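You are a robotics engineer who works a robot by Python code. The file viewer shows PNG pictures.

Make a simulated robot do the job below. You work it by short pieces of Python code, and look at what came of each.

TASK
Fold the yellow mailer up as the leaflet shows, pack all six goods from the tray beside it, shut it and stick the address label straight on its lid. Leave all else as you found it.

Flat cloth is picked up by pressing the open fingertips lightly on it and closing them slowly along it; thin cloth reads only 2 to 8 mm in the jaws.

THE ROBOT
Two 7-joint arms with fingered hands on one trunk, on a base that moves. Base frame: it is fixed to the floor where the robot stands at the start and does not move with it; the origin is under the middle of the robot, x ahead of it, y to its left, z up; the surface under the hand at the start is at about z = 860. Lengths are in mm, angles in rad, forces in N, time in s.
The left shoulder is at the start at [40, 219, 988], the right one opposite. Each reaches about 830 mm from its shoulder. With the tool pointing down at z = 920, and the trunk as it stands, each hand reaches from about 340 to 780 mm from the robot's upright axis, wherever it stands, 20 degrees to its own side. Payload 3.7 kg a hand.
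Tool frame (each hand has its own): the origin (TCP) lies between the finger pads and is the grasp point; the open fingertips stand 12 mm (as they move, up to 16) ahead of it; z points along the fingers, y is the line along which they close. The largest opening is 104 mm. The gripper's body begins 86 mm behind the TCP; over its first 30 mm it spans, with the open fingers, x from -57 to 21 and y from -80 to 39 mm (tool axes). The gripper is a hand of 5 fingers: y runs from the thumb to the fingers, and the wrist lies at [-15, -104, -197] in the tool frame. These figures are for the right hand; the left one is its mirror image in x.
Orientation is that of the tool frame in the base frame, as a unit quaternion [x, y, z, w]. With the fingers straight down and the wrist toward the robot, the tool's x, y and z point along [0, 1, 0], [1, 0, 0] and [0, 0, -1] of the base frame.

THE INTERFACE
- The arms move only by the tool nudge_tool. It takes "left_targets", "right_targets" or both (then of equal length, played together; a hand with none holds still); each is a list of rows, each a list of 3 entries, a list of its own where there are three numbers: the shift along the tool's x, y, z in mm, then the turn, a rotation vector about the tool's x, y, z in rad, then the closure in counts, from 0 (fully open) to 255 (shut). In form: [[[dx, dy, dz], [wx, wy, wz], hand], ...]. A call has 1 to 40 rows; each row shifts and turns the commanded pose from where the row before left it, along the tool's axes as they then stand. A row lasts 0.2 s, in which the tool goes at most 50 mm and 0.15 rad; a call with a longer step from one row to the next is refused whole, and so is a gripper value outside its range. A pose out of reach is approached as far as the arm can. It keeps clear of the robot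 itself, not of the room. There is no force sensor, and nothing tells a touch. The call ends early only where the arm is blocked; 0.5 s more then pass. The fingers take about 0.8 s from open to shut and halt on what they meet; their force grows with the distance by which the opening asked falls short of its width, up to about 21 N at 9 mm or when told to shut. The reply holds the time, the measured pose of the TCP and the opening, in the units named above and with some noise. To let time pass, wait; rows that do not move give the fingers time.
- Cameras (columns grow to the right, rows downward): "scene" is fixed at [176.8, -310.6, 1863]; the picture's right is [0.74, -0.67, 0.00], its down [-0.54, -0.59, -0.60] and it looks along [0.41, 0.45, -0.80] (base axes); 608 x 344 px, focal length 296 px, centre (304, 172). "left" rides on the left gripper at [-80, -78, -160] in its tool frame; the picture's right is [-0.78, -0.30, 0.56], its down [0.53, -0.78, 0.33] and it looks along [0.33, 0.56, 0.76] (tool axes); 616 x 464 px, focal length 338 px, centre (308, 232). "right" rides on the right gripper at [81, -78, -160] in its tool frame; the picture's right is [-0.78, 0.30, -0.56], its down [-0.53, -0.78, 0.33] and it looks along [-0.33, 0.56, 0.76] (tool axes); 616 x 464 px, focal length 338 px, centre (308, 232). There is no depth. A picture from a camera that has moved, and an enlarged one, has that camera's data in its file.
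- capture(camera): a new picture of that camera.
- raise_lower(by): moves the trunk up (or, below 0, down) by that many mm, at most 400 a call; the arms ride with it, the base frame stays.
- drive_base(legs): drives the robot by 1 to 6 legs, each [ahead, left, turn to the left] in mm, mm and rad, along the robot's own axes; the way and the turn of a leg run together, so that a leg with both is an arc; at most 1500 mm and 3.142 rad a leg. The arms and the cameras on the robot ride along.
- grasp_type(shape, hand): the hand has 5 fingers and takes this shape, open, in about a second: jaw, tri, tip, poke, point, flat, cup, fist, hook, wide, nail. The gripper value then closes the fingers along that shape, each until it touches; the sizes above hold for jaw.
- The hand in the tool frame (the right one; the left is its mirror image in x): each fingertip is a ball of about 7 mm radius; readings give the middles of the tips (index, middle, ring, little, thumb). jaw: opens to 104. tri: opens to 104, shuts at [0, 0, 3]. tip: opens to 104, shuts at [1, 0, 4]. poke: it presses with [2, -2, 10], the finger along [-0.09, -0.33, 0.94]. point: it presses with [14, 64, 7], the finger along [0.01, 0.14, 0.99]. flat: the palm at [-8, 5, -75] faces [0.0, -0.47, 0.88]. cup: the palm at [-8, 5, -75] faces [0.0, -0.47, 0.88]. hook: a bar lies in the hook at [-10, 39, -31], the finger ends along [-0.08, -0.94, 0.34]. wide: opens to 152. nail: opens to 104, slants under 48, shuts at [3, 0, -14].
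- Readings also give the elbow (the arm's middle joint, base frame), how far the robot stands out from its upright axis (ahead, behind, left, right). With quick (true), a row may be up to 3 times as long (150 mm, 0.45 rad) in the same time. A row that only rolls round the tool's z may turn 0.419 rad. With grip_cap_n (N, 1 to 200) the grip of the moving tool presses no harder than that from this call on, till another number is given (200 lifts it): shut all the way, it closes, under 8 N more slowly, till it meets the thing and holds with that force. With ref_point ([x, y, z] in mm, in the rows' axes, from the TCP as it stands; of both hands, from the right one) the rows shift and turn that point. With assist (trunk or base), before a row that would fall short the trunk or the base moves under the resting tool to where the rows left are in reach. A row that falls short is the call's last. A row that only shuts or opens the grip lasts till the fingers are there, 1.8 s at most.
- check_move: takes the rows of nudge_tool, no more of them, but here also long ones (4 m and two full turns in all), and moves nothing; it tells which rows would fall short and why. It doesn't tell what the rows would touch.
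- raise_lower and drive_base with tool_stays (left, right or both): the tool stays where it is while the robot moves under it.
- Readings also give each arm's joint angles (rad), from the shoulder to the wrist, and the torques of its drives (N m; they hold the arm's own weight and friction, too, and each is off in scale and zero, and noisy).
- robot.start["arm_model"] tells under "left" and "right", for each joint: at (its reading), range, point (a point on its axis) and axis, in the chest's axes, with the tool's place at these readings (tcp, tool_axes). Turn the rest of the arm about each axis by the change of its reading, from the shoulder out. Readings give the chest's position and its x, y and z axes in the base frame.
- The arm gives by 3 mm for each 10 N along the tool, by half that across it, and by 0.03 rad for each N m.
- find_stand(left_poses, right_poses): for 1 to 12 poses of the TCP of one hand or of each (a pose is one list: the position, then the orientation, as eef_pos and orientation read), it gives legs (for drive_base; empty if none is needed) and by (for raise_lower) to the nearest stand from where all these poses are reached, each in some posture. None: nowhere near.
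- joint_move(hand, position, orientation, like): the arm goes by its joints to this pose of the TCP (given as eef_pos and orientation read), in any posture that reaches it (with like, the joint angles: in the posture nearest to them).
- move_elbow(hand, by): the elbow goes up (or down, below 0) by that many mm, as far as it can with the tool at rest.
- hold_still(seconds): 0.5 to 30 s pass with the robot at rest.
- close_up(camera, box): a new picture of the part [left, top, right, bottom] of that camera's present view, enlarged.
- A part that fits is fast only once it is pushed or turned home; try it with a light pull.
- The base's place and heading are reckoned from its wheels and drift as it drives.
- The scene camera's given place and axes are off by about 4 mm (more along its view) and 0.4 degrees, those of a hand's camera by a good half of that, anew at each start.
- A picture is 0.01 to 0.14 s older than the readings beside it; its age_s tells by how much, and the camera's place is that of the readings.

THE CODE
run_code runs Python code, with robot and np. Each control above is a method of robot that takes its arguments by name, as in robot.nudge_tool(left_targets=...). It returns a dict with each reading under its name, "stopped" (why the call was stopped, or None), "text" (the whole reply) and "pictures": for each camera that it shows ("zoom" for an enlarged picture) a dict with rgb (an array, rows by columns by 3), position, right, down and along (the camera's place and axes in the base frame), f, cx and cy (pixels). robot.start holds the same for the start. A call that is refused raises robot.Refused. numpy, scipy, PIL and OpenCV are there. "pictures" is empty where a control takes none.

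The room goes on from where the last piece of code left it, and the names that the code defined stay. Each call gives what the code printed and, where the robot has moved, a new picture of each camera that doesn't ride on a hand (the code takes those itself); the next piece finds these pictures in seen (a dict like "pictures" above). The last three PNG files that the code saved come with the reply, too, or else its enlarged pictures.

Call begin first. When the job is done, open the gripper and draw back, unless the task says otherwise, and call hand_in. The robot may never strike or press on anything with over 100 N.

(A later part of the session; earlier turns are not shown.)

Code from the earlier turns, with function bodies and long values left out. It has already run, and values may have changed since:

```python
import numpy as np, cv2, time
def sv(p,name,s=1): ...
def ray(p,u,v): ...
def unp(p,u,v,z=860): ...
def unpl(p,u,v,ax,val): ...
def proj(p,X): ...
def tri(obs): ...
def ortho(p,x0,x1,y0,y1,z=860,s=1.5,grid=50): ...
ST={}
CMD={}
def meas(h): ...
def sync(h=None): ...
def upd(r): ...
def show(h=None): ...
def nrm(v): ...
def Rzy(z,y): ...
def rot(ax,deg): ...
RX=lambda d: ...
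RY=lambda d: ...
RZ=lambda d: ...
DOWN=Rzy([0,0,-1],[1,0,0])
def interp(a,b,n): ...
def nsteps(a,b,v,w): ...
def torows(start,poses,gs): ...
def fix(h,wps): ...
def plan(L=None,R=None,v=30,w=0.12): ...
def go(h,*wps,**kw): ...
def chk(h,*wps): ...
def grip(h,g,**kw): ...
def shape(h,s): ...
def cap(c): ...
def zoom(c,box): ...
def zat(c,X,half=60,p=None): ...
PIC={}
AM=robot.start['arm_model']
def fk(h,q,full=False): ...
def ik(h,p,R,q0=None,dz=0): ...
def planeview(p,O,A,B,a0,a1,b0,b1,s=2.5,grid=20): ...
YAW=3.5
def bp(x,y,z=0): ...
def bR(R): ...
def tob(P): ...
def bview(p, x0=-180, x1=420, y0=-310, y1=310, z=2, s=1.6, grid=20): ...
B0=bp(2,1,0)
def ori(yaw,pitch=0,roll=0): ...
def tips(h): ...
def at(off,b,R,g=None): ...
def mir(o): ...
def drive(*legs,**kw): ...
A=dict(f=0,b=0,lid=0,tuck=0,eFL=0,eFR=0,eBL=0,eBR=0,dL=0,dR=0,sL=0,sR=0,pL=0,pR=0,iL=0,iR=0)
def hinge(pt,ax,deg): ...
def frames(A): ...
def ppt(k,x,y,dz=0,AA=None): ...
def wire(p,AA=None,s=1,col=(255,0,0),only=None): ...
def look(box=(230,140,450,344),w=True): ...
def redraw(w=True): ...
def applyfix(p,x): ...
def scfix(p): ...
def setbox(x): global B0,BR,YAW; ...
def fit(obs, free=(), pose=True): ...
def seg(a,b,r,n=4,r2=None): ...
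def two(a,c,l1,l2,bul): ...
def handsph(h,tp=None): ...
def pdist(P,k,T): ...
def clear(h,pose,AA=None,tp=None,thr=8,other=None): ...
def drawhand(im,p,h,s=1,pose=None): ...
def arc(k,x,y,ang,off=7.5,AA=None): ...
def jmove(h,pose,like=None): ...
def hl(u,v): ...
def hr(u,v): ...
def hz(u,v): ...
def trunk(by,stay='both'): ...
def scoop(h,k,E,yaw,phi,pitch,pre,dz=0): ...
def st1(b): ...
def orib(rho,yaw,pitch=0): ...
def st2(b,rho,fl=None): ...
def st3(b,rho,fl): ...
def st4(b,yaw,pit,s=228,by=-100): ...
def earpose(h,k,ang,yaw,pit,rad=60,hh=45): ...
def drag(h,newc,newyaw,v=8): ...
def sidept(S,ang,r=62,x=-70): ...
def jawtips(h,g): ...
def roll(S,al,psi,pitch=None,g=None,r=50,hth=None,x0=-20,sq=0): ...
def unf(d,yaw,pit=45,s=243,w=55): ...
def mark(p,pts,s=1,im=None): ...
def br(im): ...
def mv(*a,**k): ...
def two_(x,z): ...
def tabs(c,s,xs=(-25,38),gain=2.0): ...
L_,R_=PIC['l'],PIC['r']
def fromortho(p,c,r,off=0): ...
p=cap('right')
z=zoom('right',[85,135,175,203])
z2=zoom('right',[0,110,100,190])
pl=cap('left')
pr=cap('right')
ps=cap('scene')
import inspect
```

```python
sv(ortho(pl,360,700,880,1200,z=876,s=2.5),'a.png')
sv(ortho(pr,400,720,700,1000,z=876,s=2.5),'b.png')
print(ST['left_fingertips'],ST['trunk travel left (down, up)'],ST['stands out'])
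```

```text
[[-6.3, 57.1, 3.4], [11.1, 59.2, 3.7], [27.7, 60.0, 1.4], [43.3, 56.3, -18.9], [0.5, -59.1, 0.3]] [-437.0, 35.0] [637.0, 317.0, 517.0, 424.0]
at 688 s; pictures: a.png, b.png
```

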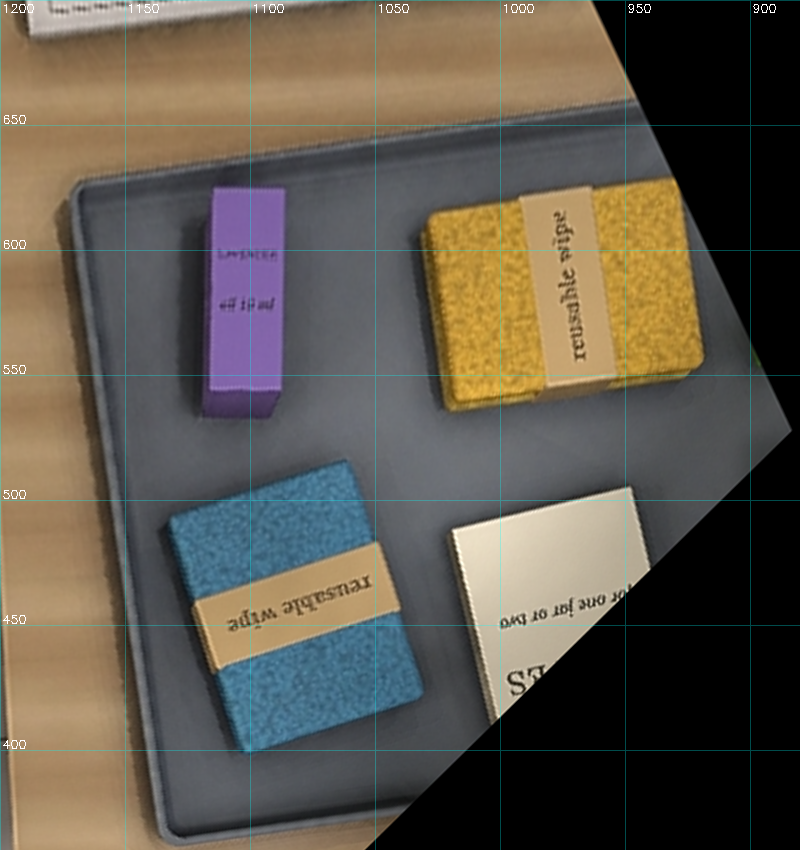

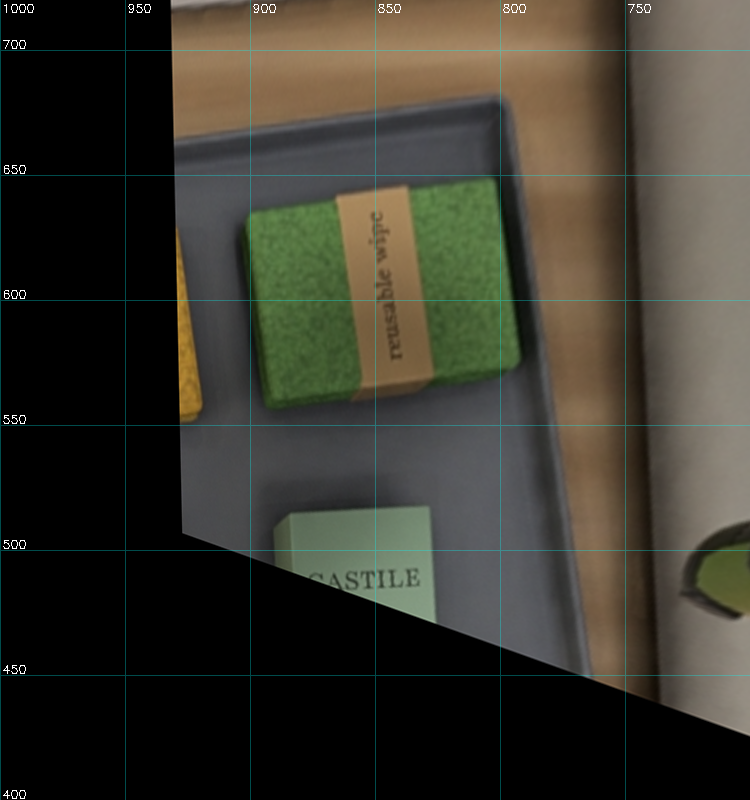

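```python
RB=RZ(-71.7)@DOWN; RG=RZ(8)@DOWN
pB=np.array([457,1082,0.]); pG=np.array([604.5,846.5,0.])
Z=lambda p,z:np.array([p[0],p[1],z],float)
print(chk('left',(Z(pB,1050),RB),(Z(pB,876),RB)))
print(chk('right',(Z(pG,1070),RG),(Z(pG,876),RG)))
for h,p,R in (('left',pB,RB),('right',pG,RG)):
    for dz in (0,-60,-120):
        q,e=ik(h,Z(p,876),R,dz=dz); print(h,dz,q.round(2),round(e,1))
print(AM['right']['range'])
```

```text
every row is in reach
left fingertips at the last pose, as now bent (base frame): [[469.0, 1027.0, 873.0], [486.0, 1030.0, 872.0], [502.0, 1035.0, 875.0], [516.0, 1042.0, 895.0], [438.0, 1139.0, 875.0]]
every row is in reach
right fingertips at the last pose, as now bent (base frame): [[661.0, 860.0, 872.0], [664.0, 843.0, 871.0], [668.0, 828.0, 875.0], [665.0, 811.0, 893.0], [546.0, 838.0, 873.0]]
left 0 [ 1.11  0.49 -1.2   1.29  1.54 -1.06 -0.69] 0.0
left -60 [ 1.2   0.51 -1.17  1.35  1.56 -1.16 -0.61] 0.0
left -120 [ 1.3   0.51 -1.13  1.38  1.6  -1.26 -0.55] 0.0
right 0 [ 1.26  0.44 -1.39  1.01  0.95 -0.9   0.62] 0.0
right -60 [ 1.33  0.47 -1.33  1.09  0.98 -1.03  0.6 ] 0.0
right -120 [ 1.41  0.48 -1.27  1.12  1.01 -1.15  0.57] 0.0
[[-1.15192, 2.96706], [-0.40143, 2.56563], [-2.56563, 2.56563], [0.03491, 2.51327], [-2.86234, 2.86234], [-2.00713, 2.00713], [-3.00197, 3.00197]]
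at 690 s; pictures: scene
```

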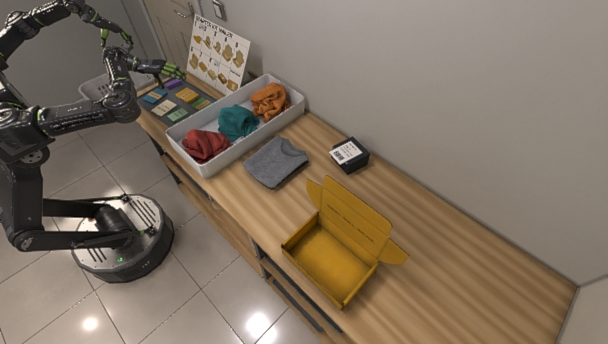

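```python
go('right',(Z(pG,1070),RG,25),v=35)
go('right',(Z(pG,960),RG,25),v=25)
print(ST['right_fingertips'])
p1=cap('right')
def tipsW(h):
    p,R=meas(h);return p+np.array(ST[h+'_fingertips'])@R.T
def rect(c,yaw,L,W,z):
    R=RZ(yaw);return [Z(c,z)+R@np.array([a*L/2,b*W/2,0]) for a,b in ((1,1),(1,-1),(-1,-1),(-1,1))]
sv(mark(p1,rect(pG,8,76,100,876),1.6),'a.png')
sv(ortho(p1,400,720,720,1060,z=876,s=2.5),'b.png')
sv(zoom('scene',[120,40,280,130]),'c.png',1.5)
```

```text
right p [ 603.   847.2 1069.4] err [-1.5  0.7 -0.6] rot [-0.003 -0.003  0.003] w 91.8 q [ 1.56  0.48 -1.32  1.11  1.12 -1.23  0.56] el [ 264.  654. 1207.]
right p [605.6 845.3 959.3] err [ 1.1 -1.2 -0.7] rot [-0.005 -0.003  0.003] w 91.8 q [ 1.38  0.49 -1.37  1.11  1.   -1.04  0.62] el [ 256.  652. 1157.]
[[5.8, 54.2, 4.5], [-11.1, 54.2, 3.8], [-26.8, 53.8, 1.0], [-42.8, 54.1, -18.3], [0.7, -55.6, 2.6]]
at 697 s; pictures: scene, a.png, b.png, c.png
```

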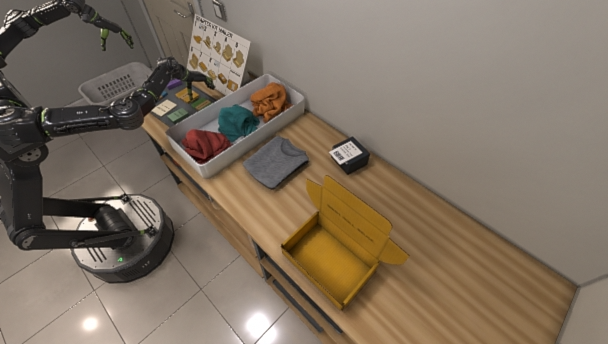

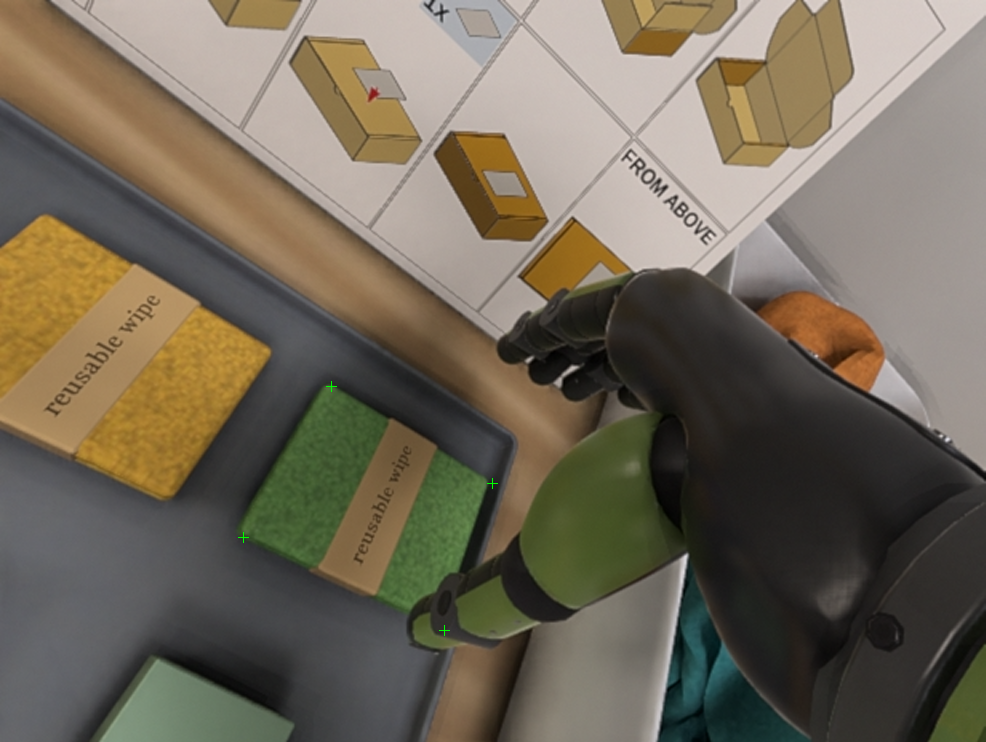

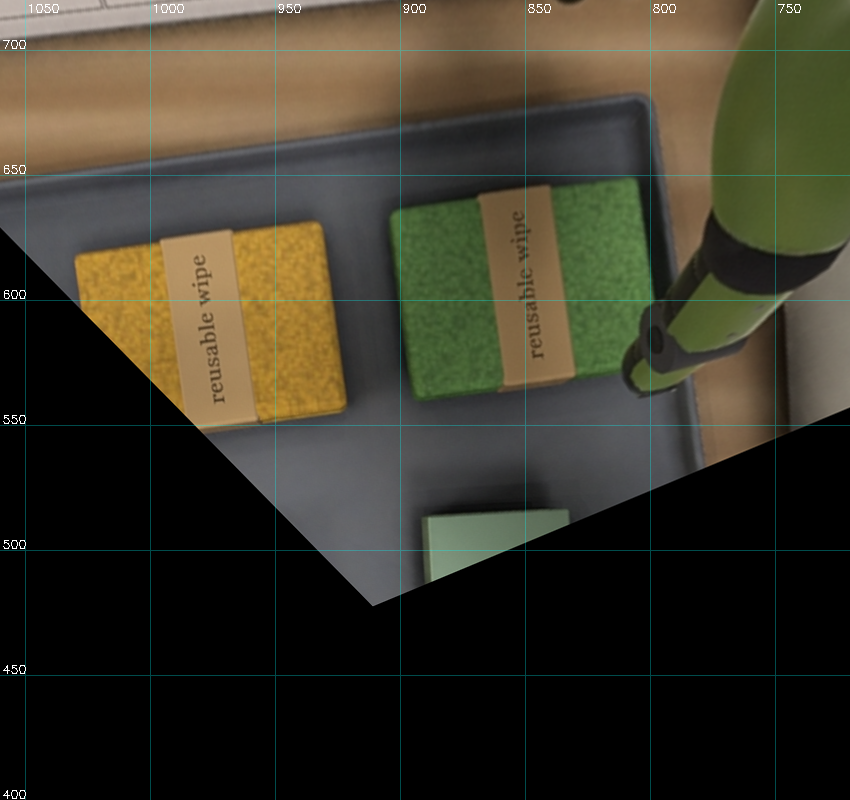

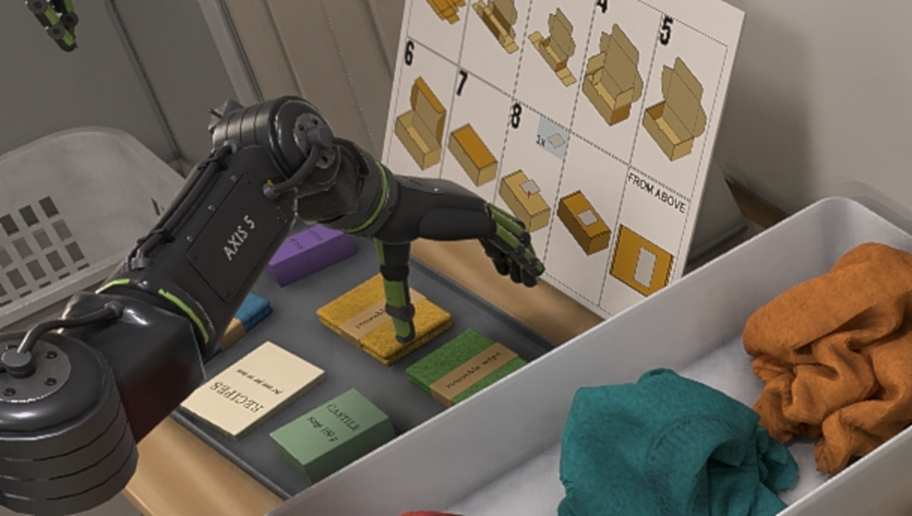

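```python
pG=np.array([604.5,850,0.])
go('right',(Z(pG,900),RG,35),v=20)
go('right',(Z(pG,877),RG,35),v=8)
print(tipsW('right').round(1))
p1=cap('right')
grip('right',255,grip_cap_n=10); show('right'); print(tipsW('right').round(1))
p2=cap('right')
go('right',(Z(pG,905),RG),v=8)
p3=cap('right')
sv(np.hstack([p1['rgb'],p2['rgb'],p3['rgb']]),'a.png')
sv(zoom('scene',[120,40,280,130]),'c.png',1.5)
```

```text
right p [606.6 851.1 896. ] err [ 2.1  1.1 -4. ] rot [-0.005 -0.003  0.   ] w 88.0 q [ 1.28  0.45 -1.38  1.04  0.94 -0.94  0.63] el [ 254.  662. 1128.]
right p [605.7 850.8 876.3] err [ 1.2  0.8 -0.7] rot [-0.001 -0.007  0.   ] w 87.6 q [ 1.24  0.43 -1.38  1.    0.92 -0.89  0.63] el [ 251.  669. 1111.]
[[655.8 863.5 872.7]
 [658.8 847.2 872.6]
 [662.5 831.4 877. ]
 [663.2 815.2 893.7]
 [554.1 843.6 873.7]]
right p [605.7 849.9 877.1] err [ 1.2 -0.1  0.1] rot [-0.007 -0.008  0.   ] w 71.6 q [ 1.24  0.43 -1.38  1.    0.92 -0.89  0.63] el [ 251.  669. 1111.]
[[646.6 862.2 873.4]
 [650.8 845.5 874.2]
 [652.5 829.1 877.9]
 [648.1 815.1 889. ]
 [560.7 843.6 874.2]]
right p [606.2 849.4 904.5] err [ 1.7 -0.6 -0.5] rot [-0.006 -0.     0.   ] w 69.6 q [ 1.3   0.46 -1.4   1.06  0.96 -0.94  0.64] el [ 254.  661. 1132.]
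at 705 s; pictures: scene, a.png, c.png
```

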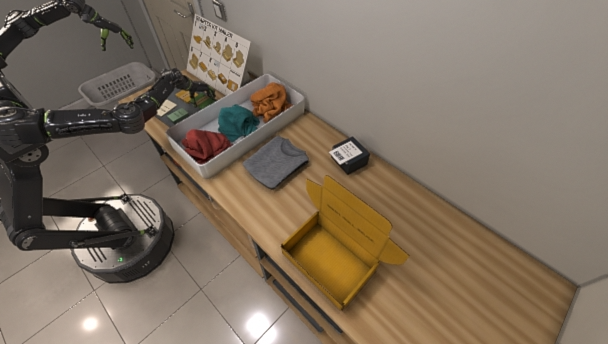

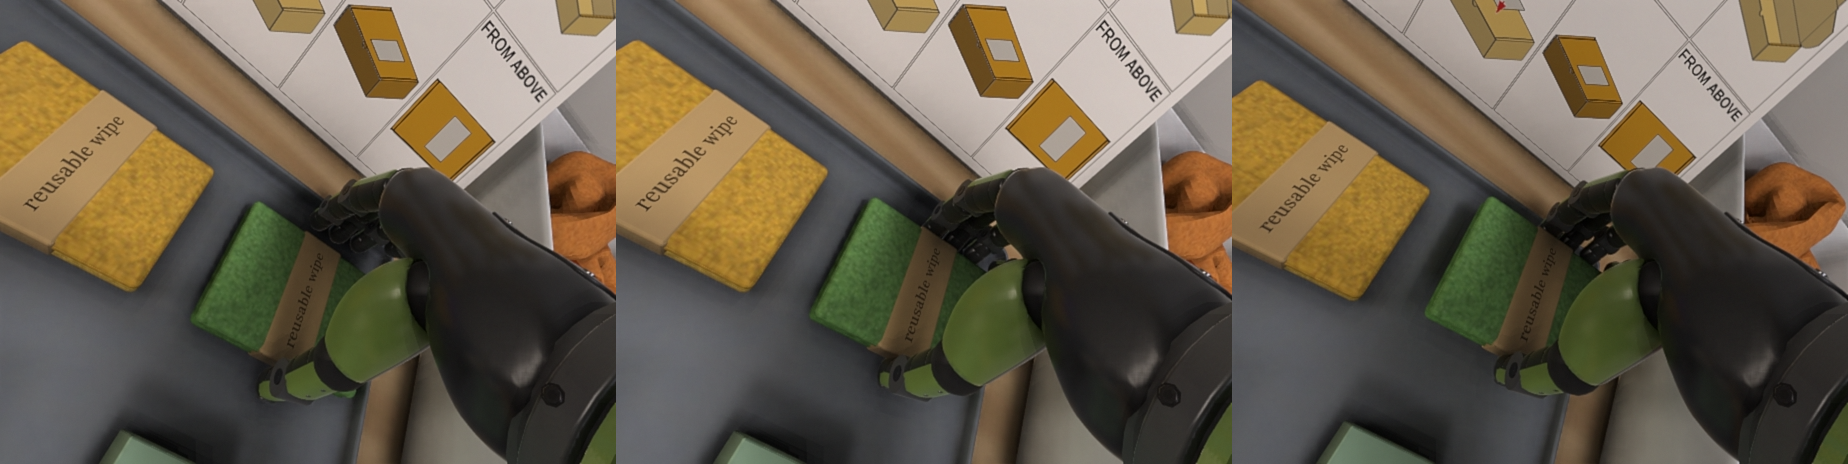

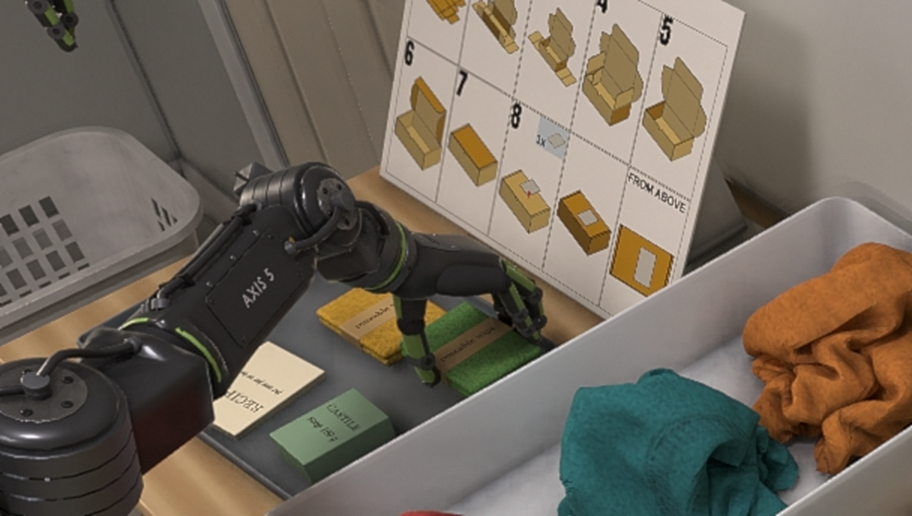

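```python
go('right',(Z(pG,1090),RG),v=25)
go('right',([450,790,1110],RZ(10)@RY(5)@DOWN),v=25)
go('left',(Z(pB,1050),RB,35),v=30)
go('left',(Z(pB,950),RB,35),v=25)
p1=cap('left');p2=cap('right')
sv(np.hstack([mark(p1,rect(pB,18.3,100,75,876),1.3),mark(p2,[pB],1.3)]),'a.png')
sv(ortho(p1,340,660,880,1200,z=876,s=2.5),'b.png')
```

```text
right p [ 604.6  847.9 1090.3] err [ 0.1 -2.1  0.3] rot [-0.003 -0.     0.003] w 69.7 q [ 1.59  0.46 -1.29  1.09  1.12 -1.27  0.53] el [ 264.  658. 1219.]
right p [ 451.   789.4 1108.9] err [ 1.  -0.6 -1.1] rot [-0.003  0.005 -0.003] w 69.6 q [ 1.56  0.89 -1.21  1.79  1.25 -1.51  0.74] el [ 192.  546. 1216.]
left p [ 458.  1083.5 1050.2] err [1.  1.5 0.2] rot [-0.     0.002  0.   ] w 88.5 q [ 1.4   0.52 -1.14  1.37  1.66 -1.3  -0.52] el [ 211. 1360. 1168.]
left p [ 457.9 1083.2  948.7] err [ 0.9  1.2 -1.3] rot [-0.003  0.004  0.002] w 88.5 q [ 1.23  0.52 -1.2   1.36  1.6  -1.14 -0.6 ] el [ 203. 1362. 1117.]
at 715 s; pictures: scene, a.png, b.png
```

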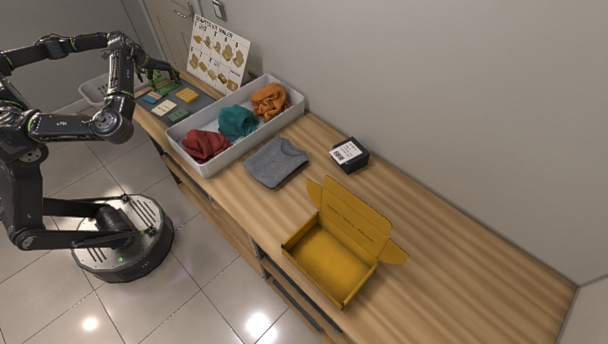

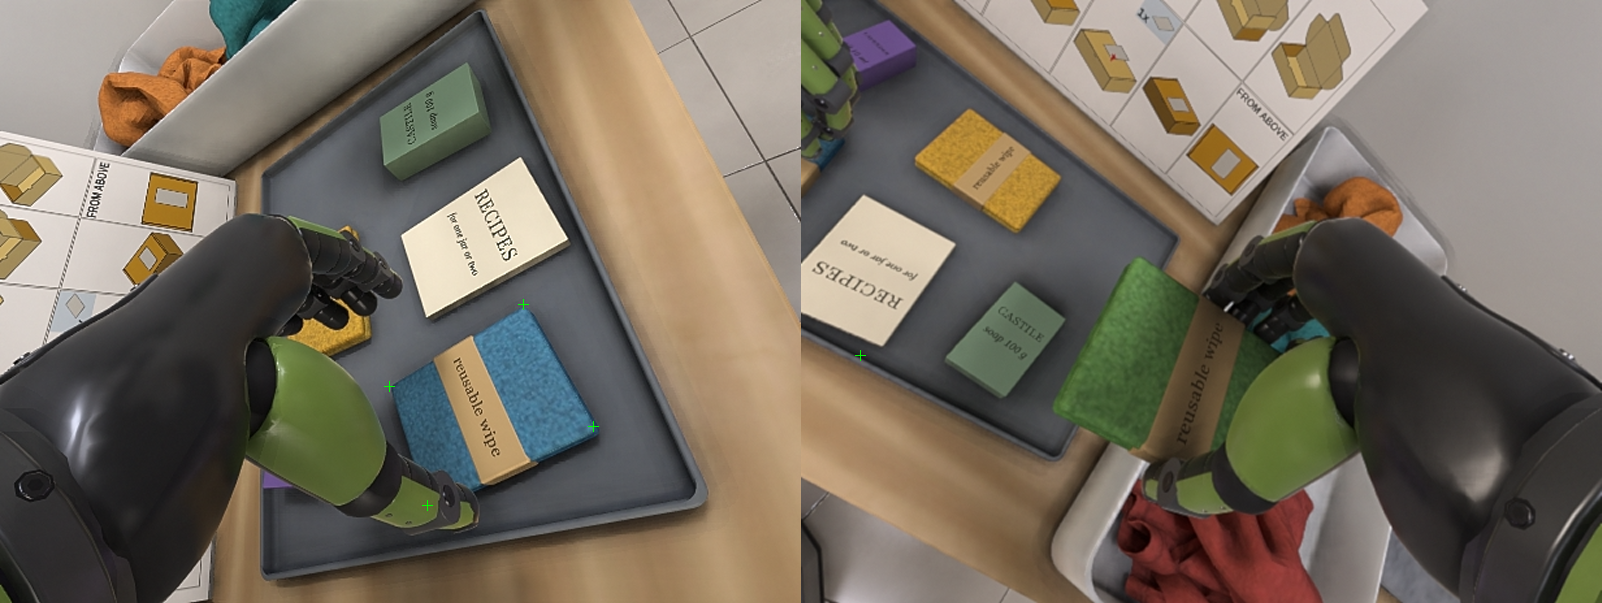

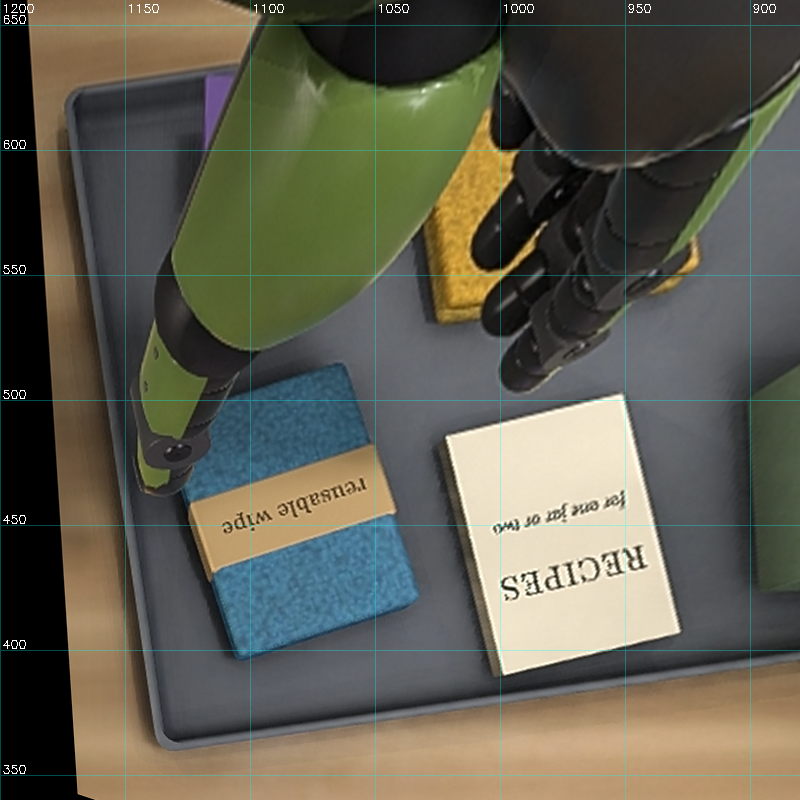

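```python
def pick(h,c,R,z,g,cap_n=10,lift=30):
    go(h,(Z(c,z+28),R,g),v=20,quiet=True)
    e=meas(h)[0]-CMD[h][0]
    go(h,(Z(c,z)-np.r_[e[:2]*.6,0],R,g),v=8)
    a=cap(h)
    grip(h,255,grip_cap_n=cap_n); print('w',ST[h+'_width'],tipsW(h).round(1).tolist())
    b=cap(h)
    go(h,(CMD[h][0]+[0,0,lift],R),v=8)
    c=cap(h)
    sv(np.hstack([a['rgb'],b['rgb'],c['rgb']]),'a.png')
pB=np.array([455,1083,0.])
pick('left',pB,RB,876.5,35)
sv(zoom('scene',[120,40,280,130]),'c.png',1.5)
```

```text
left p [ 455.  1083.   877.4] err [0.4 0.7 0.9] rot [-0.003  0.004  0.   ] w 88.5 q [ 1.11  0.5  -1.21  1.29  1.55 -1.04 -0.7 ] el [ 192. 1355. 1083.]
w 73.1 [[462.5, 1042.4, 874.7], [478.0, 1047.2, 873.6], [494.6, 1052.8, 876.6], [507.0, 1062.5, 888.4], [439.1, 1126.6, 874.5]]
left p [ 454.6 1083.9  906.6] err [-0.   1.6  0.1] rot [-0.002  0.002  0.002] w 71.7 q [ 1.15  0.52 -1.2   1.33  1.56 -1.09 -0.65] el [ 192. 1360. 1096.]
at 720 s; pictures: scene, a.png, c.png
```

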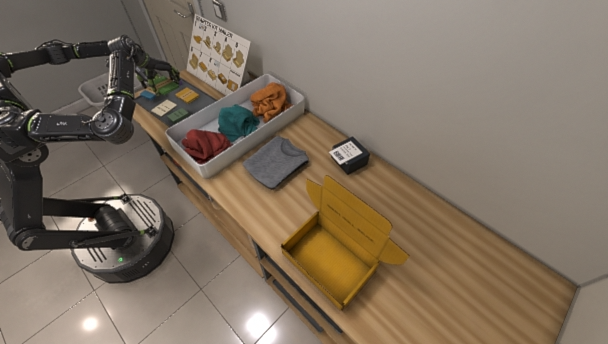

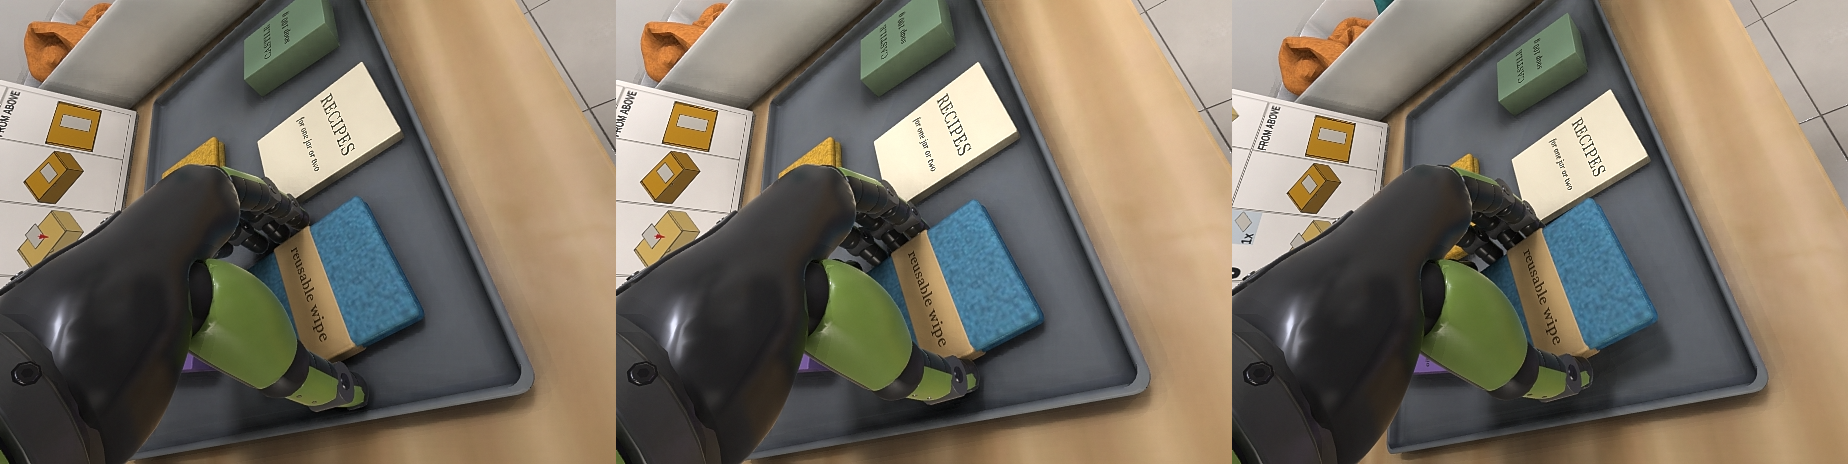

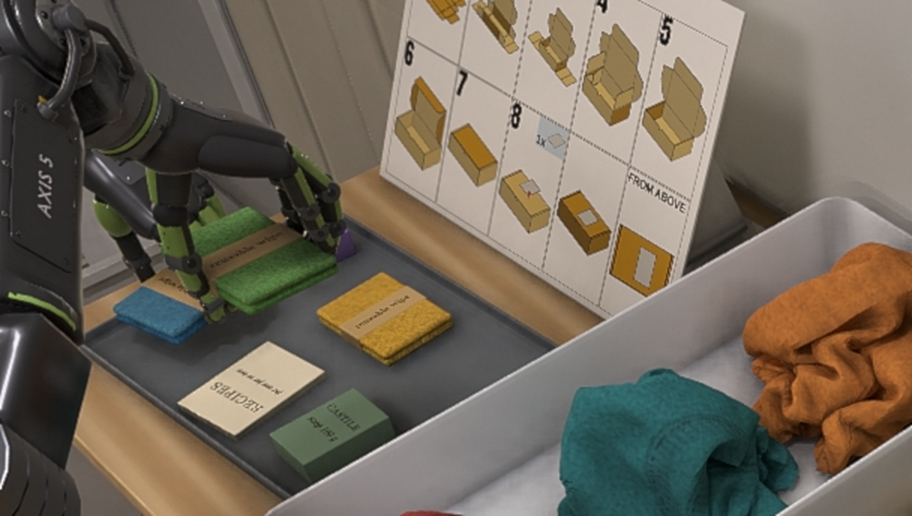

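```python
def rb(a,l,z):
    x,y,h=ST['robot x, y, heading'];return np.array([x+a*np.cos(h)-l*np.sin(h),y+a*np.sin(h)+l*np.cos(h),z])
def hd(): return np.degrees(ST['robot x, y, heading'][2])
def legto(X,Y,H=None):
    x,y,h=ST['robot x, y, heading'];d=np.array([X-x,Y-y]);return [d[0]*np.cos(h)+d[1]*np.sin(h),-d[0]*np.sin(h)+d[1]*np.cos(h),0 if H is None else H-h]
def carry():
    mv(L=[(rb(480,190,1110),RZ(hd()-20)@DOWN)],R=[(rb(480,-190,1110),RZ(hd()+20)@DOWN)],v=25,w=0.08)
go('left',(Z(pB,1080),RB),v=25,quiet=True)
carry()
print(legto(-50,-110))
drive(legto(-50,-110))
show()
look()
```

```text
left p [ 383.3 1202.5 1111.6] err [-0.5  1.4  1.6] rot [ 0.002  0.004 -0.001] w 71.7 q [ 1.48  0.96 -1.1   2.    1.3  -1.45  0.65] el [ 125. 1465. 1198.]
right p [ 405.4  820.  1108.2] err [ 0.3 -1.7 -1.8] rot [-0.003 -0.001  0.001] w 69.3 q [ 1.51  0.96 -1.14  2.01  1.3  -1.43  0.67] el [ 174.  528. 1202.]
[np.float64(-26.514521878895728), np.float64(-1094.732054034015), 0]
base [-65.9, -120.1, 0.035]
left p [ 410.3   87.3 1110.6] err [0. 0. 0.] rot [0. 0. 0.] w 71.7 q [ 1.48  0.96 -1.1   2.    1.29 -1.44  0.65] el [ 154.  359. 1198.]
right p [ 421.4 -294.4 1109.1] err [0. 0. 0.] rot [0. 0. 0.] w 69.3 q [ 1.51  0.96 -1.14  2.01  1.3  -1.43  0.67] el [ 184. -583. 1201.]
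at 731 s; pictures: scene, h.png, a.png
```

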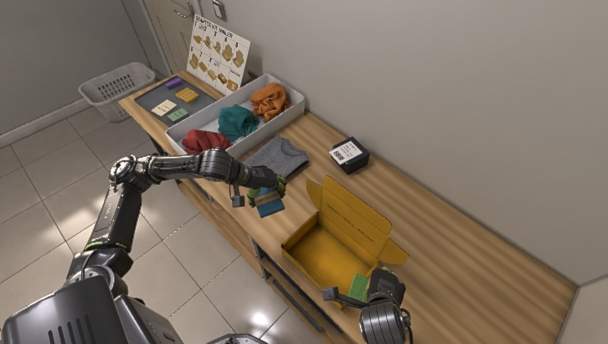

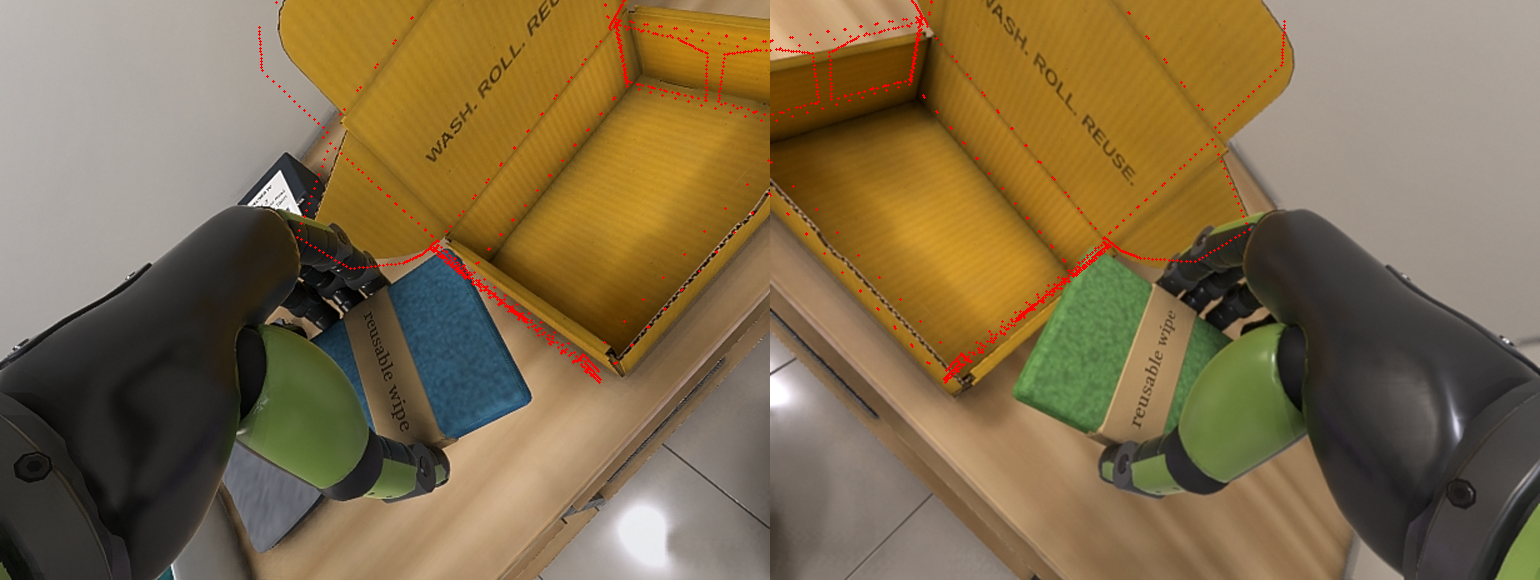

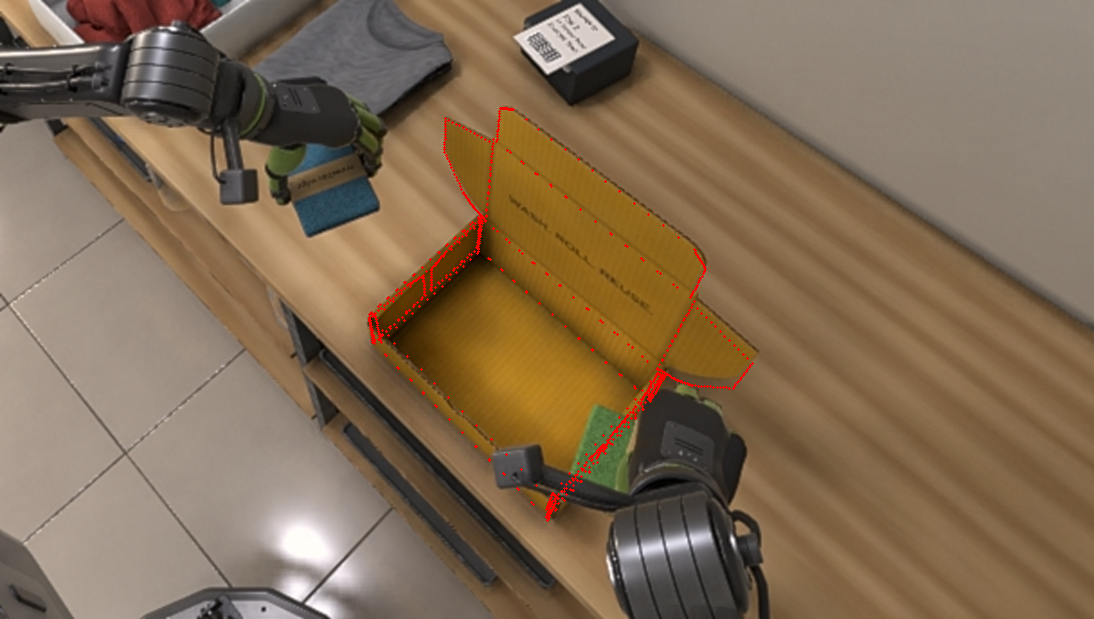

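```python
print(A)
obs=[hl(622,378)+('sL',-87.5,212.5),hl(632,80)+('base',84,-124),hl(343,121)+('lid',335,123.5),
     hr(957,396)+('sR',-87.5,-212.5),hr(920,98)+('base',84,124),hr(1227,155)+('lid',335,-123.5)]
print(fit(obs,free=['lid'],pose=True)); print(B0,YAW,A['lid'])
redraw()
```

```text
{'f': 88, 'b': 90, 'lid': np.float64(-0.005104812038001241), 'tuck': 0, 'eFL': 90, 'eFR': 90, 'eBL': 90, 'eBR': 90, 'dL': 0, 'dR': -4, 'sL': 90, 'sR': 90, 'pL': 90, 'pR': 90, 'iL': 90, 'iR': 90}
fit [ 476.4 -115.1] 2.74 {'lid': np.float64(-2.7)} res [ -4.8 -10.1  11.5   1.9  -1.    3.9   2.8  -1.9 -10.    3.3  -0.4  -2.3]
None
[ 476.39  -115.134  860.   ] 2.740225254208619 -2.7373020827869334
at 731 s; pictures: h.png, a.png
```

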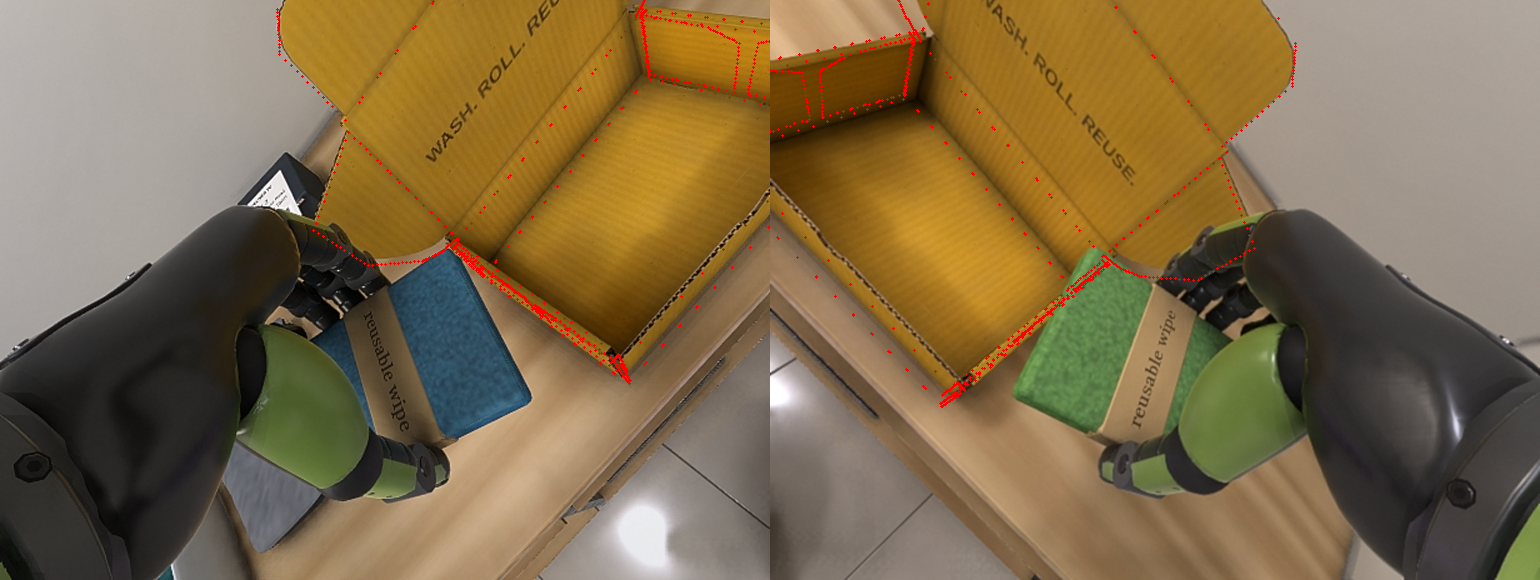

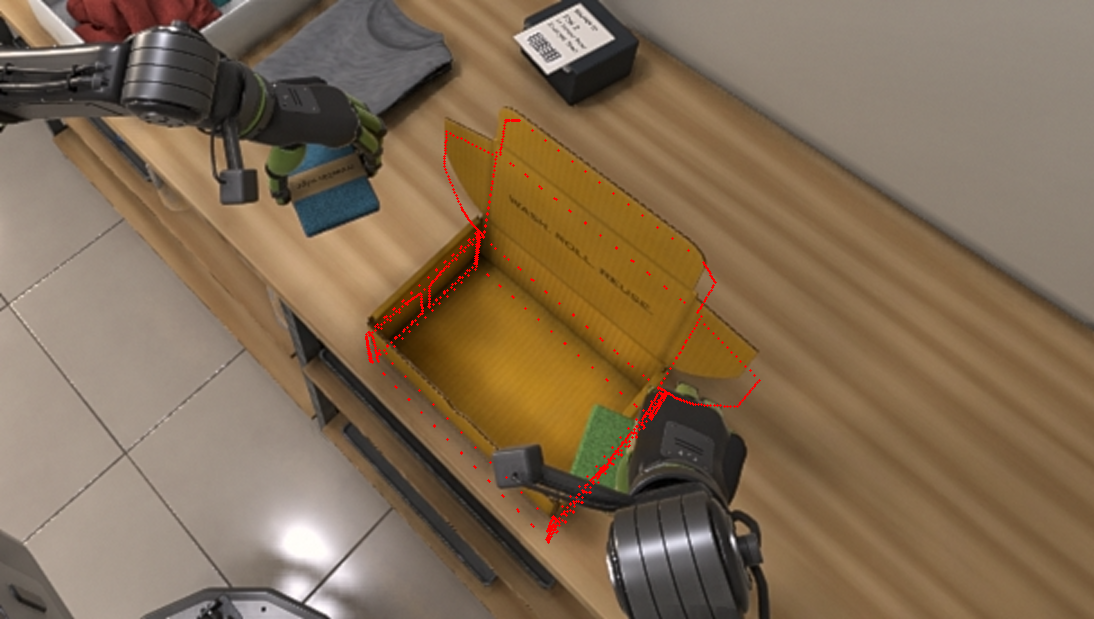

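```python
setbox([479,-115,2.7]);A['lid']=-1
RD=RZ(YAW)@DOWN
for h in ('left','right'):
    for z in (18,60,120,250): print(h,z,clear(h,(bp(0,55,z),RD),thr=15,other=(bp(0,900,300),RD)))
print(chk('left',(bp(-20,55,230),RD),(bp(0,55,120),RD),(bp(0,55,18),RD)))
go('left',(bp(-20,55,230),RD),(bp(0,55,110),RD),v=25,w=0.08)
look()
```

```text
left 18 base:f04 table:f07
left 60 
left 120 
left 250 
right 18 base:f05 table:f07
right 60 
right 120 
right 250 
every row is in reach
left fingertips at the last pose, as now bent (base frame): [[520.0, -63.0, 875.0], [520.0, -46.0, 875.0], [519.0, -30.0, 879.0], [512.0, -15.0, 889.0], [434.0, -60.0, 875.0]]
left p [477.9 -57.9 970.8] err [1.5 2.2 0.8] rot [-0.001 -0.004  0.001] w 71.6 q [ 1.35  0.42 -1.4   1.72  0.75 -1.48  1.28] el [ 253.  224. 1146.]
at 735 s; pictures: scene, h.png, a.png
```

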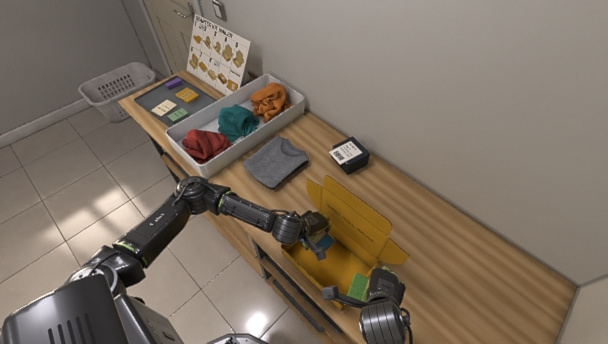

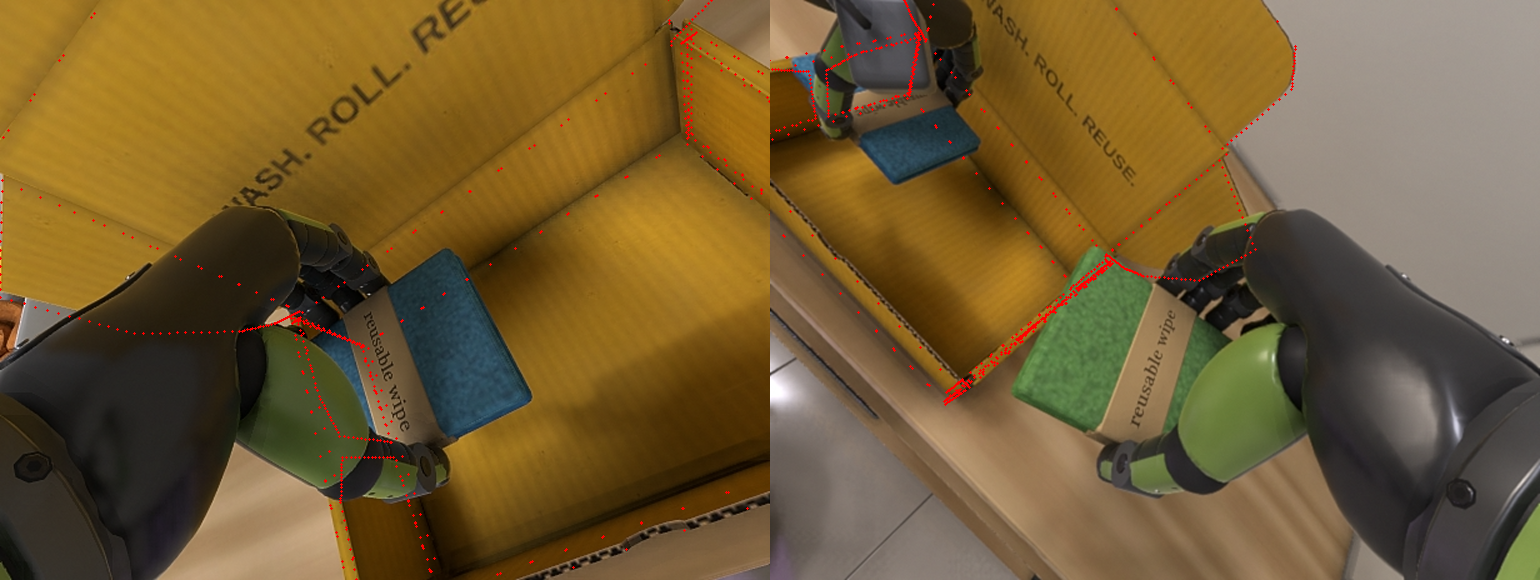

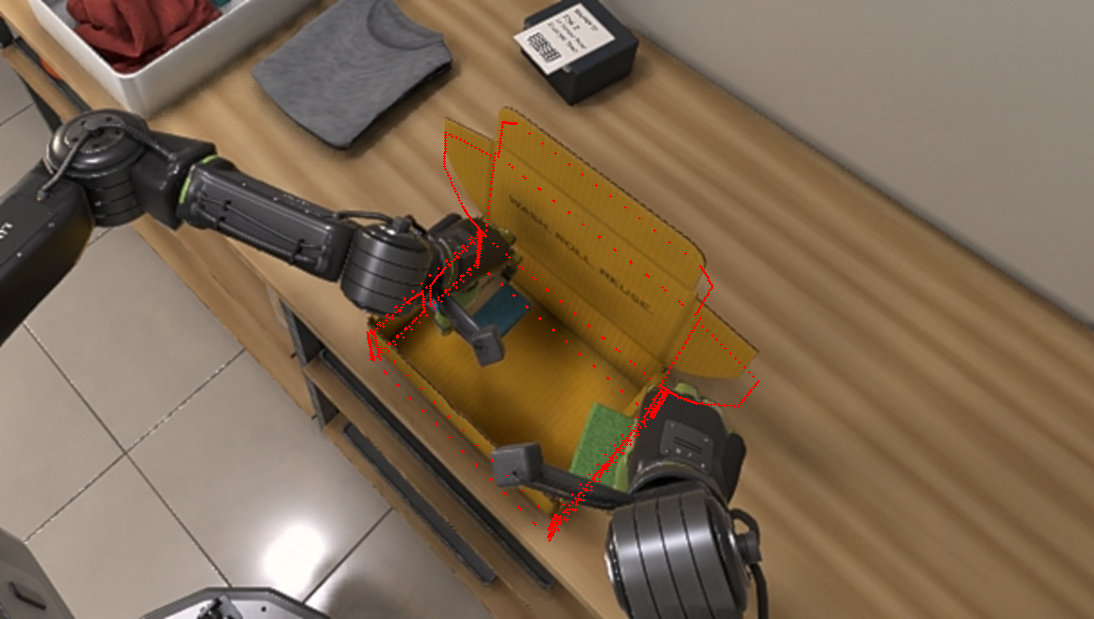

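```python
def put(h,b,R,g,up=120):
    go(h,(bp(b[0],b[1],b[2]+18),R),v=15,quiet=True)
    go(h,(bp(*b),R),v=6)
    a=cap(h)
    grip(h,g);print('w',ST[h+'_width'])
    c=cap(h)
    go(h,(bp(b[0],b[1],b[2]+25),R),v=8,quiet=True)
    go(h,(bp(b[0],b[1],up),R),v=20)
    sv(np.hstack([a['rgb'],c['rgb'],cap(h)['rgb']]),'p.png')
put('left',(0,53,18),RD,35)
go('left',(bp(-30,55,220),RD),(rb(480,190,1110),RZ(hd()-20)@DOWN),v=30)
print(chk('right',(bp(-20,-50,240),RD),(bp(0,55,120),RD),(bp(0,55,31),RD)))
go('left',(rb(480,300,1110),RZ(hd()-20)@DOWN),v=30)
go('right',(bp(-20,-50,240),RD),(bp(0,53,120),RD),v=25,w=0.08)
look(w=False)
```

```text
left p [477.6 -59.5 879.2] err [1.1 2.6 1.2] rot [-0.001 -0.004 -0.002] w 71.6 q [ 1.2   0.4  -1.5   1.63  0.6  -1.33  1.34] el [ 244.  215. 1100.]
w 89.8
left p [479.9 -62.  980.4] err [3.4 0.1 0.4] rot [-0.001 -0.004 -0.002] w 89.8 q [ 1.36  0.41 -1.39  1.71  0.77 -1.5   1.28] el [ 257.  219. 1147.]
left p [ 405.    89.6 1108.2] err [-2.2  2.6 -1.8] rot [-0.002 -0.004  0.005] w 89.8 q [ 1.48  0.97 -1.1   2.03  1.29 -1.44  0.68] el [ 152.  358. 1196.]
every row is in reach
right fingertips at the last pose, as now bent (base frame): [[518.0, -52.0, 886.0], [520.0, -68.0, 886.0], [522.0, -86.0, 889.0], [517.0, -101.0, 903.0], [433.0, -63.0, 887.0]]
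left p [ 402.8  198.2 1108.3] err [-0.5  1.3 -1.7] rot [-0.002 -0.004  0.005] w 89.8 q [ 1.41  1.22 -1.02  1.93  1.44 -1.35  0.35] el [  81.  400. 1191.]
right p [476.8 -60.6 979.1] err [ 0.3  1.5 -0.9] rot [-0.001  0.001  0.004] w 69.5 q [ 1.42  0.19 -1.46  1.54  0.79 -1.49  1.32] el [ 295. -366. 1158.]
at 749 s; pictures: scene, p.png, h.png, a.png
```

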